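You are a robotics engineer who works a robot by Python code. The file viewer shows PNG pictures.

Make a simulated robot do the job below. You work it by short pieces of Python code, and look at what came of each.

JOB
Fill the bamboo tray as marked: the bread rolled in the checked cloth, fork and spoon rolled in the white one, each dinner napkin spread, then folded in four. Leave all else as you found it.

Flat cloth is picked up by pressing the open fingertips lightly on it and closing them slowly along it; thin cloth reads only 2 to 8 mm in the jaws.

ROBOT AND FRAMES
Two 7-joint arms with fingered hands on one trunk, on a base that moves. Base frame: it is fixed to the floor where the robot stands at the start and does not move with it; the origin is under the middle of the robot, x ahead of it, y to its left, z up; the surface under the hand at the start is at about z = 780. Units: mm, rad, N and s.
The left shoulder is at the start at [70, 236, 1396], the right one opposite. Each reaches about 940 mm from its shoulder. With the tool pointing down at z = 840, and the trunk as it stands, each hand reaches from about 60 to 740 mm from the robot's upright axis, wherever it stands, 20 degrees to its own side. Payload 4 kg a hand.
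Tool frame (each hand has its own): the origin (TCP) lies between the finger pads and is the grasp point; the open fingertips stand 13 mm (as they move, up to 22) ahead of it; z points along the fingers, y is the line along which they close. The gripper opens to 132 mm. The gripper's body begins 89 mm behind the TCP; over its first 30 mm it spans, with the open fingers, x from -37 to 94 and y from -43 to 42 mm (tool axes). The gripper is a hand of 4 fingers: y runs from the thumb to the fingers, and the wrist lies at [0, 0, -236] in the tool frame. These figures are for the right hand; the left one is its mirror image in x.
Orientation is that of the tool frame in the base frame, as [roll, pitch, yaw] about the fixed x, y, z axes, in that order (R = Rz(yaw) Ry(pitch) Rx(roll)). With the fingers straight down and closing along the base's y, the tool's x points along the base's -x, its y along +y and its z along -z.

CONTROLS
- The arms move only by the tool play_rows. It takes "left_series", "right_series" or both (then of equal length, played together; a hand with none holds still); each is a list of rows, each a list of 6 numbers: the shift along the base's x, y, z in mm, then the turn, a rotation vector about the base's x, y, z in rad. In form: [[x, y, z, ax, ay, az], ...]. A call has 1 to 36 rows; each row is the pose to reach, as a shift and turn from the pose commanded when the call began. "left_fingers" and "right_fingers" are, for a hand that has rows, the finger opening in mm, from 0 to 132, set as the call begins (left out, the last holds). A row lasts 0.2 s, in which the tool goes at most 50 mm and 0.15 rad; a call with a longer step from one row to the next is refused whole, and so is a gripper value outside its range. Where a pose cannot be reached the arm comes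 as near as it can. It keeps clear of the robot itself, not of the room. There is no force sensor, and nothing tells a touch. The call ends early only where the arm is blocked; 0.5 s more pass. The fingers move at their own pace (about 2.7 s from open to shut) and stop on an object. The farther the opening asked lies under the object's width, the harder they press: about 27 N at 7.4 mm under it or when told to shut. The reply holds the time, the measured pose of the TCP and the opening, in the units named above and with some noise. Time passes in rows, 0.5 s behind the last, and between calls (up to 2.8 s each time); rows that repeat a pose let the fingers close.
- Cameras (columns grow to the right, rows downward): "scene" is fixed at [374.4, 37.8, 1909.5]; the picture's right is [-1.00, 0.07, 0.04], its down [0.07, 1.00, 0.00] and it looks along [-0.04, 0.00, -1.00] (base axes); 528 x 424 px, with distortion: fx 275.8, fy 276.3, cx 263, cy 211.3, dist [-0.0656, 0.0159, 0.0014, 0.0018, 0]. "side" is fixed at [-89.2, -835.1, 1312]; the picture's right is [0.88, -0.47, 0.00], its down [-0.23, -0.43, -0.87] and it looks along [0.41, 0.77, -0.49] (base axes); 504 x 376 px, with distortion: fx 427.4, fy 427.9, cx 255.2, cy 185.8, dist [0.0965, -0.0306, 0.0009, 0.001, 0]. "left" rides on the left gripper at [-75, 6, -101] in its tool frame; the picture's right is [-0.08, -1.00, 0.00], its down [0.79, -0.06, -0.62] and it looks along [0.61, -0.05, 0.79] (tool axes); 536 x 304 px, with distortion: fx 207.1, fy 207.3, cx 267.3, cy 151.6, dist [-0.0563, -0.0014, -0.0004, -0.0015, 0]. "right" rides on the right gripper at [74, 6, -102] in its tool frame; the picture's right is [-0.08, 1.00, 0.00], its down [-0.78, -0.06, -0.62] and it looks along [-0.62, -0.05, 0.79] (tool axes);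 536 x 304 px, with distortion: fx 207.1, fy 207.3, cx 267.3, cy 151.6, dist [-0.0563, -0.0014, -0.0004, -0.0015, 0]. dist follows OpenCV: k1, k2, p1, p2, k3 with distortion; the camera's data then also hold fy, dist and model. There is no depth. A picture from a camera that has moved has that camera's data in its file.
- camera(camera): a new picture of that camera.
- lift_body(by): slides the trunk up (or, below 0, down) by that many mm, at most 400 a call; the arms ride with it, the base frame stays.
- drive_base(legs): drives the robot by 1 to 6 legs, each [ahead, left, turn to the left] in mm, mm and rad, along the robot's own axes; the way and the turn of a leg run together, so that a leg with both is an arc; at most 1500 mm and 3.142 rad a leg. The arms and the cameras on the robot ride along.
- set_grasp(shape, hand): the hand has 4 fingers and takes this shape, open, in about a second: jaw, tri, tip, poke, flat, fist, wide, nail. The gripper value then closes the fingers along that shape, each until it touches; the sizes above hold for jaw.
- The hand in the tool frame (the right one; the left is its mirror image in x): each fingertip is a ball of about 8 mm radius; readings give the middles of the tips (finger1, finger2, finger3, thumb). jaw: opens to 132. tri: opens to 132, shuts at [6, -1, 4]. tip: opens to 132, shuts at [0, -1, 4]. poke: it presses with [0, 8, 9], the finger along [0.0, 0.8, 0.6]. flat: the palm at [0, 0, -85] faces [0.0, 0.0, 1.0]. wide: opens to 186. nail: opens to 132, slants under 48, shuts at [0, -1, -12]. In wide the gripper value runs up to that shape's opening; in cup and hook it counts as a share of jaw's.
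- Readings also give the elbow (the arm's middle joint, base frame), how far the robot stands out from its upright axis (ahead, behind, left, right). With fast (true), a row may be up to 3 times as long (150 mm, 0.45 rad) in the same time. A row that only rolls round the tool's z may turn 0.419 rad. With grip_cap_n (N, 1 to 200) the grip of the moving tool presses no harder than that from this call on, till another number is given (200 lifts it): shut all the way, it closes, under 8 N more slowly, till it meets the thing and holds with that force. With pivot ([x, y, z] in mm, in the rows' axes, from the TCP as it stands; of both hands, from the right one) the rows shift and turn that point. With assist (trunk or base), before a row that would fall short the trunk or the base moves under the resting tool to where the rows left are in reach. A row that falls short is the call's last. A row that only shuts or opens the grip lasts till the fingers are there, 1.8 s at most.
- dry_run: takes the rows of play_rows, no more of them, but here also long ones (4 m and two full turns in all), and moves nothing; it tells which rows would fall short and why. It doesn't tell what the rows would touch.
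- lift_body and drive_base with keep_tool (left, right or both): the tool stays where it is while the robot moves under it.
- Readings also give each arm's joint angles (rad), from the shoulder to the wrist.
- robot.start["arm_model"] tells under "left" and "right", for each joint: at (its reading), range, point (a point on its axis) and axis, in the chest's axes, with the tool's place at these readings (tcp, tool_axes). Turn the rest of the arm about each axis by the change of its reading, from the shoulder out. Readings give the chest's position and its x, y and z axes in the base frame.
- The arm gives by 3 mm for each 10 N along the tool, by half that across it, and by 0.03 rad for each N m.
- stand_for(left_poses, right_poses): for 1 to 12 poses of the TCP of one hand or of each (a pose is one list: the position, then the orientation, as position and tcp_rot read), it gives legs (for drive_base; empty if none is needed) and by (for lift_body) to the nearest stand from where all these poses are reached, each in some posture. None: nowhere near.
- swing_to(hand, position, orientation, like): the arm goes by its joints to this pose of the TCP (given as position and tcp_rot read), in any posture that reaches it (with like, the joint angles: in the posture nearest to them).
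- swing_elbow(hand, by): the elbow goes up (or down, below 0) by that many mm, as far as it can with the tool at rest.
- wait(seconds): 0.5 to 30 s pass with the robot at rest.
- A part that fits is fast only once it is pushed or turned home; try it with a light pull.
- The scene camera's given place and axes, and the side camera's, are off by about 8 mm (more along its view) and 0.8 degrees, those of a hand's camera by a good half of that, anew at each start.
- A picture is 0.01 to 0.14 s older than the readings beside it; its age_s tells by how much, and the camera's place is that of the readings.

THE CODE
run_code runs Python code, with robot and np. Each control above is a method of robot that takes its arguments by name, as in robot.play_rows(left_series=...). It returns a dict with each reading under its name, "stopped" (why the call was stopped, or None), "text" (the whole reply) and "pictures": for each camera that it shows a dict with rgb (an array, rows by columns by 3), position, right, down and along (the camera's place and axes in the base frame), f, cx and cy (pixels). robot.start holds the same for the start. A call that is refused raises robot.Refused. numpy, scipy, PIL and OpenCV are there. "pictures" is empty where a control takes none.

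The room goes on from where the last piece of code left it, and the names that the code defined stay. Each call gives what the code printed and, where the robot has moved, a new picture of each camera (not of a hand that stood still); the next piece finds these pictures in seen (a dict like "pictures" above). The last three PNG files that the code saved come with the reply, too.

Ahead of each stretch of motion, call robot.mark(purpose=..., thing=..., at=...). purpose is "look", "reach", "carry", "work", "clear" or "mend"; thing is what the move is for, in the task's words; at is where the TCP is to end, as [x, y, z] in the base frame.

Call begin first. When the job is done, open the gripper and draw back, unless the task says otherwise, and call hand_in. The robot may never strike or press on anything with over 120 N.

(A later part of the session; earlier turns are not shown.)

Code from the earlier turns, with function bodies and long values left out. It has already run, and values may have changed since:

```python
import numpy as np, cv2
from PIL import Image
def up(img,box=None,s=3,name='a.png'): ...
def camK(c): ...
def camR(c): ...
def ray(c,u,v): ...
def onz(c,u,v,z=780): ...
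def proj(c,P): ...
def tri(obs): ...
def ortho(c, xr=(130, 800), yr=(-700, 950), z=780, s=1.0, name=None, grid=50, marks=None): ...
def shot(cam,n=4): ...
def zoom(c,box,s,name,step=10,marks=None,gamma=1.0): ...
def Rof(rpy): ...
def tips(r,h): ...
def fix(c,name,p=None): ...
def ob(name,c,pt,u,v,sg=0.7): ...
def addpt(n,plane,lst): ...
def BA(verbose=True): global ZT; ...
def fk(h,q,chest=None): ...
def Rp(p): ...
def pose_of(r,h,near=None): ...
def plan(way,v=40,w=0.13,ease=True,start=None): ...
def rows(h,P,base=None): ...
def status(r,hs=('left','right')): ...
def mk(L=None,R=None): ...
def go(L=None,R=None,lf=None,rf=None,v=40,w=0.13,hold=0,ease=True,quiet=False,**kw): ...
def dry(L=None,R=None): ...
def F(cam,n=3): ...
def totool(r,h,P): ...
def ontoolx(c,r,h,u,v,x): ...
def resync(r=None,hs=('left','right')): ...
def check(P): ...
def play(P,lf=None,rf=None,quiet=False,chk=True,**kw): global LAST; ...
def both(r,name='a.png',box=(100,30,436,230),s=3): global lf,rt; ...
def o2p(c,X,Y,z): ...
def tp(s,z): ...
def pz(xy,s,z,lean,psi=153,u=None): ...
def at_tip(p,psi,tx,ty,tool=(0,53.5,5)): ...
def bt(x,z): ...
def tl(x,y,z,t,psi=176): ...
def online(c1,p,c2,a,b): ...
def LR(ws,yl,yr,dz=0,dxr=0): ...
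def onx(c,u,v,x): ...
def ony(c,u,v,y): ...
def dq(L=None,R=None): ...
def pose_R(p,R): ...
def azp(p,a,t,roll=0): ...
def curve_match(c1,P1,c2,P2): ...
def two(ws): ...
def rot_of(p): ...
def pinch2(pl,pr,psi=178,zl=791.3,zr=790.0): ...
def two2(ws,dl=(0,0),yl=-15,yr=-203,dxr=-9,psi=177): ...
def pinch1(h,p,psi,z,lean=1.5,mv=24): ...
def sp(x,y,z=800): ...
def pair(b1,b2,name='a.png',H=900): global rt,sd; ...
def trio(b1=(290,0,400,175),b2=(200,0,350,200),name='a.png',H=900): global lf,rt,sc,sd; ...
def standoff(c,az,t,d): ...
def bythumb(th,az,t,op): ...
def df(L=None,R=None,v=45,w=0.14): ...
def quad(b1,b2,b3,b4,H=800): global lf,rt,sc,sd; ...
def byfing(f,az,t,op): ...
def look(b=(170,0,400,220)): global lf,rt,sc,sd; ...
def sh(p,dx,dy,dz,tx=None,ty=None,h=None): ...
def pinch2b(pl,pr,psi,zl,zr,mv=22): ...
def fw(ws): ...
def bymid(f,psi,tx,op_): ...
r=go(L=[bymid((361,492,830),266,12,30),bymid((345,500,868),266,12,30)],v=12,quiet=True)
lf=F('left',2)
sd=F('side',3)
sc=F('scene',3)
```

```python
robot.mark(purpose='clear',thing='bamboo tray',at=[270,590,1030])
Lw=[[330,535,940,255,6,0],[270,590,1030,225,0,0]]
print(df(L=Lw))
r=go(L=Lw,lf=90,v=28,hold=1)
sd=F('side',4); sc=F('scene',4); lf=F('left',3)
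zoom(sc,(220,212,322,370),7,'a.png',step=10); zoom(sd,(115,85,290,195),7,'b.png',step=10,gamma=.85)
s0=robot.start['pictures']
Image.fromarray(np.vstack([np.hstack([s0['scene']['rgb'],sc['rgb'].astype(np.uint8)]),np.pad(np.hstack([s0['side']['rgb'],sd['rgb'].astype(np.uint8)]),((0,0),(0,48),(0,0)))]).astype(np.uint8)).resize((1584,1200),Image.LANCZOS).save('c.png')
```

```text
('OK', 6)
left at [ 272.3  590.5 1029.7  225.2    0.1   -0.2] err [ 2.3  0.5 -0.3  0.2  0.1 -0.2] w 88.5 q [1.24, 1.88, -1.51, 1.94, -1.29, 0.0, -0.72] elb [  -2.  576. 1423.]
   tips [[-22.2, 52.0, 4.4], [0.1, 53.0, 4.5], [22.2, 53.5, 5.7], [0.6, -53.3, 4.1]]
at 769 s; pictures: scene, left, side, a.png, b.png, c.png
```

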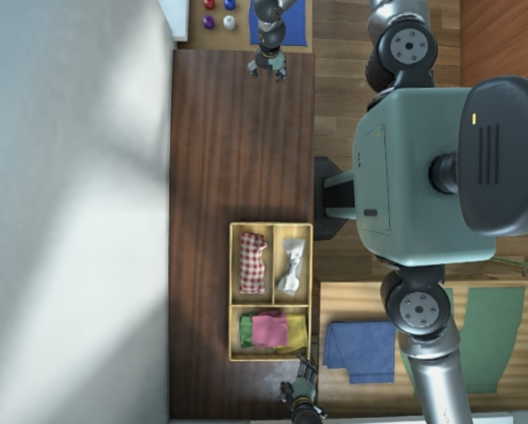

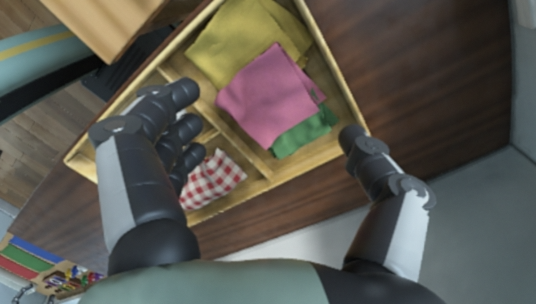

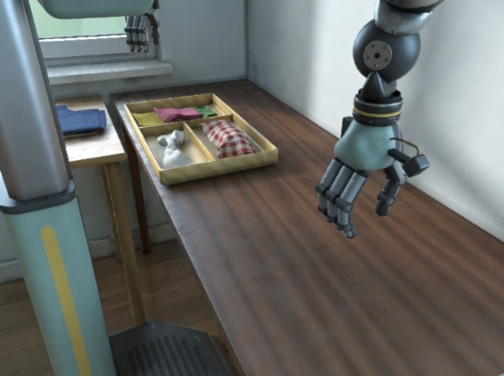

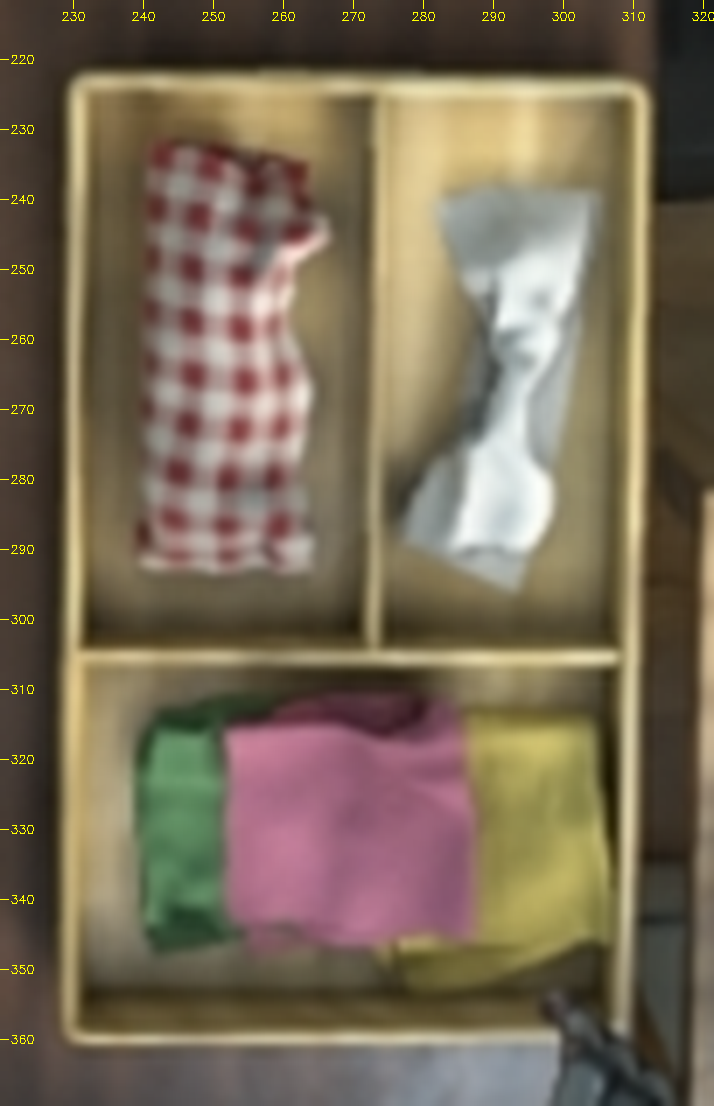

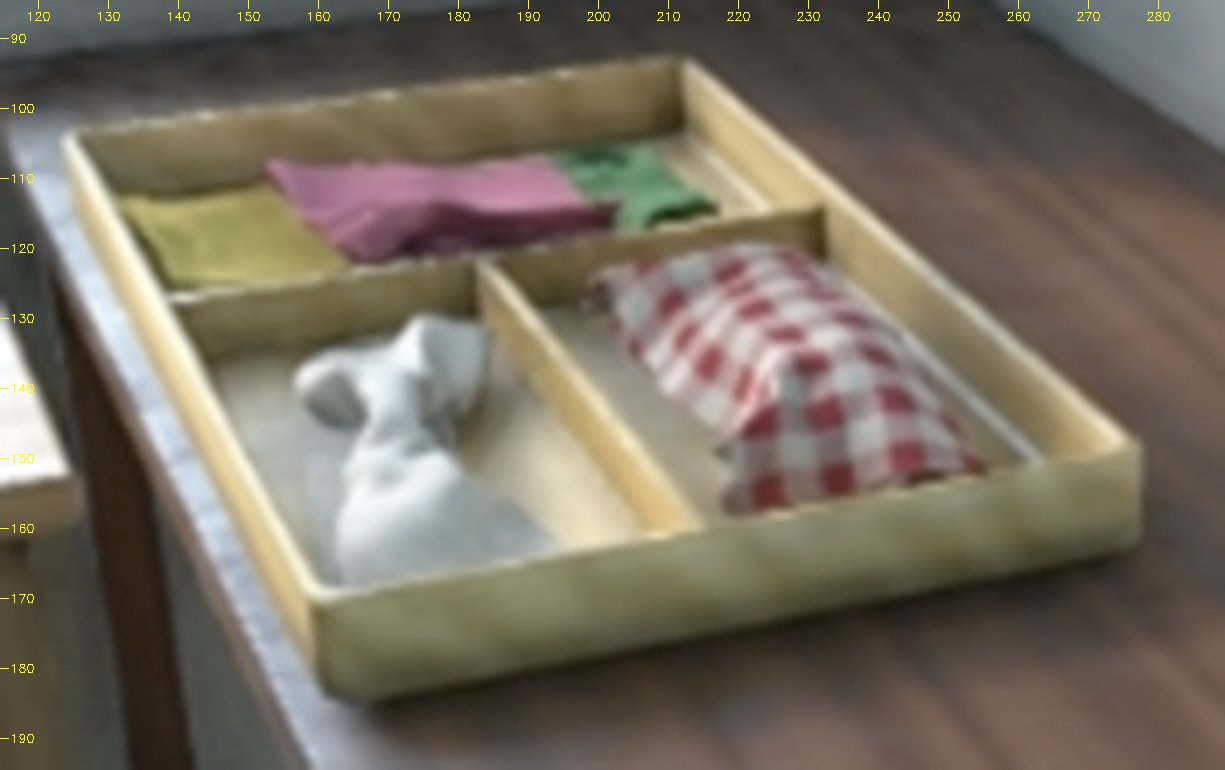

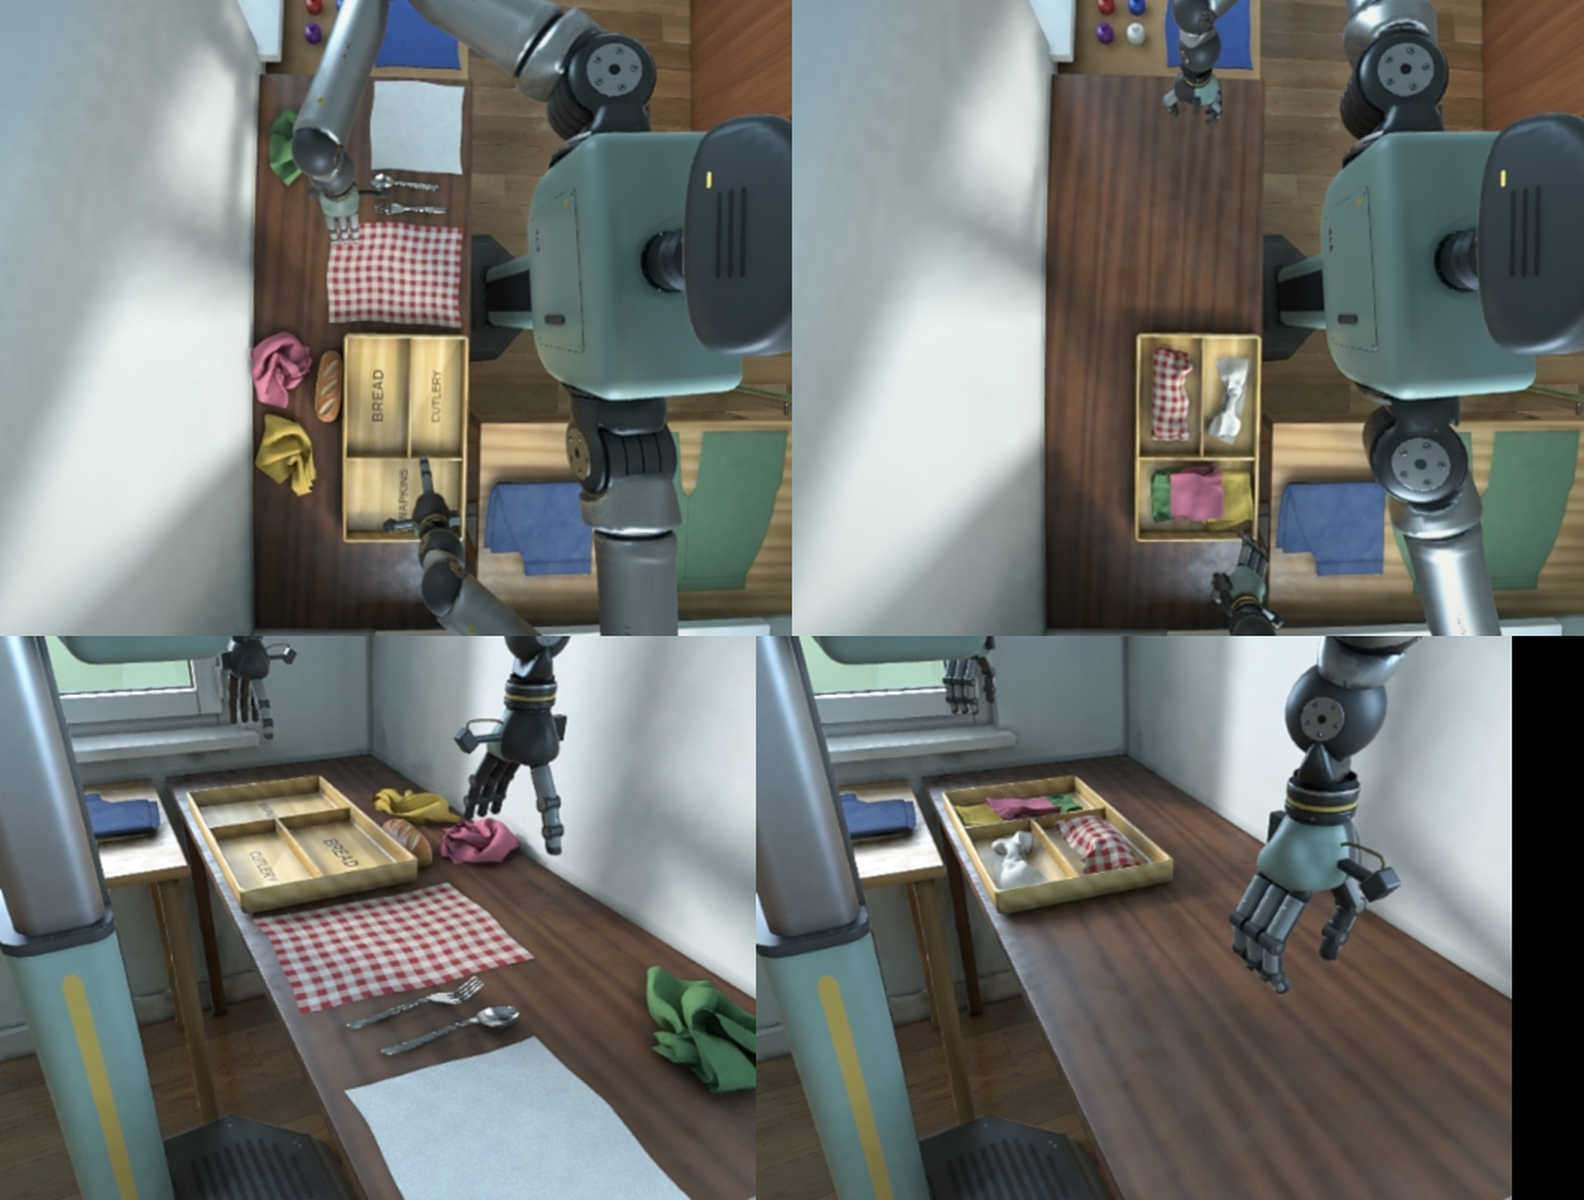

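Request:
hand_in()

```text
Handed in.
```

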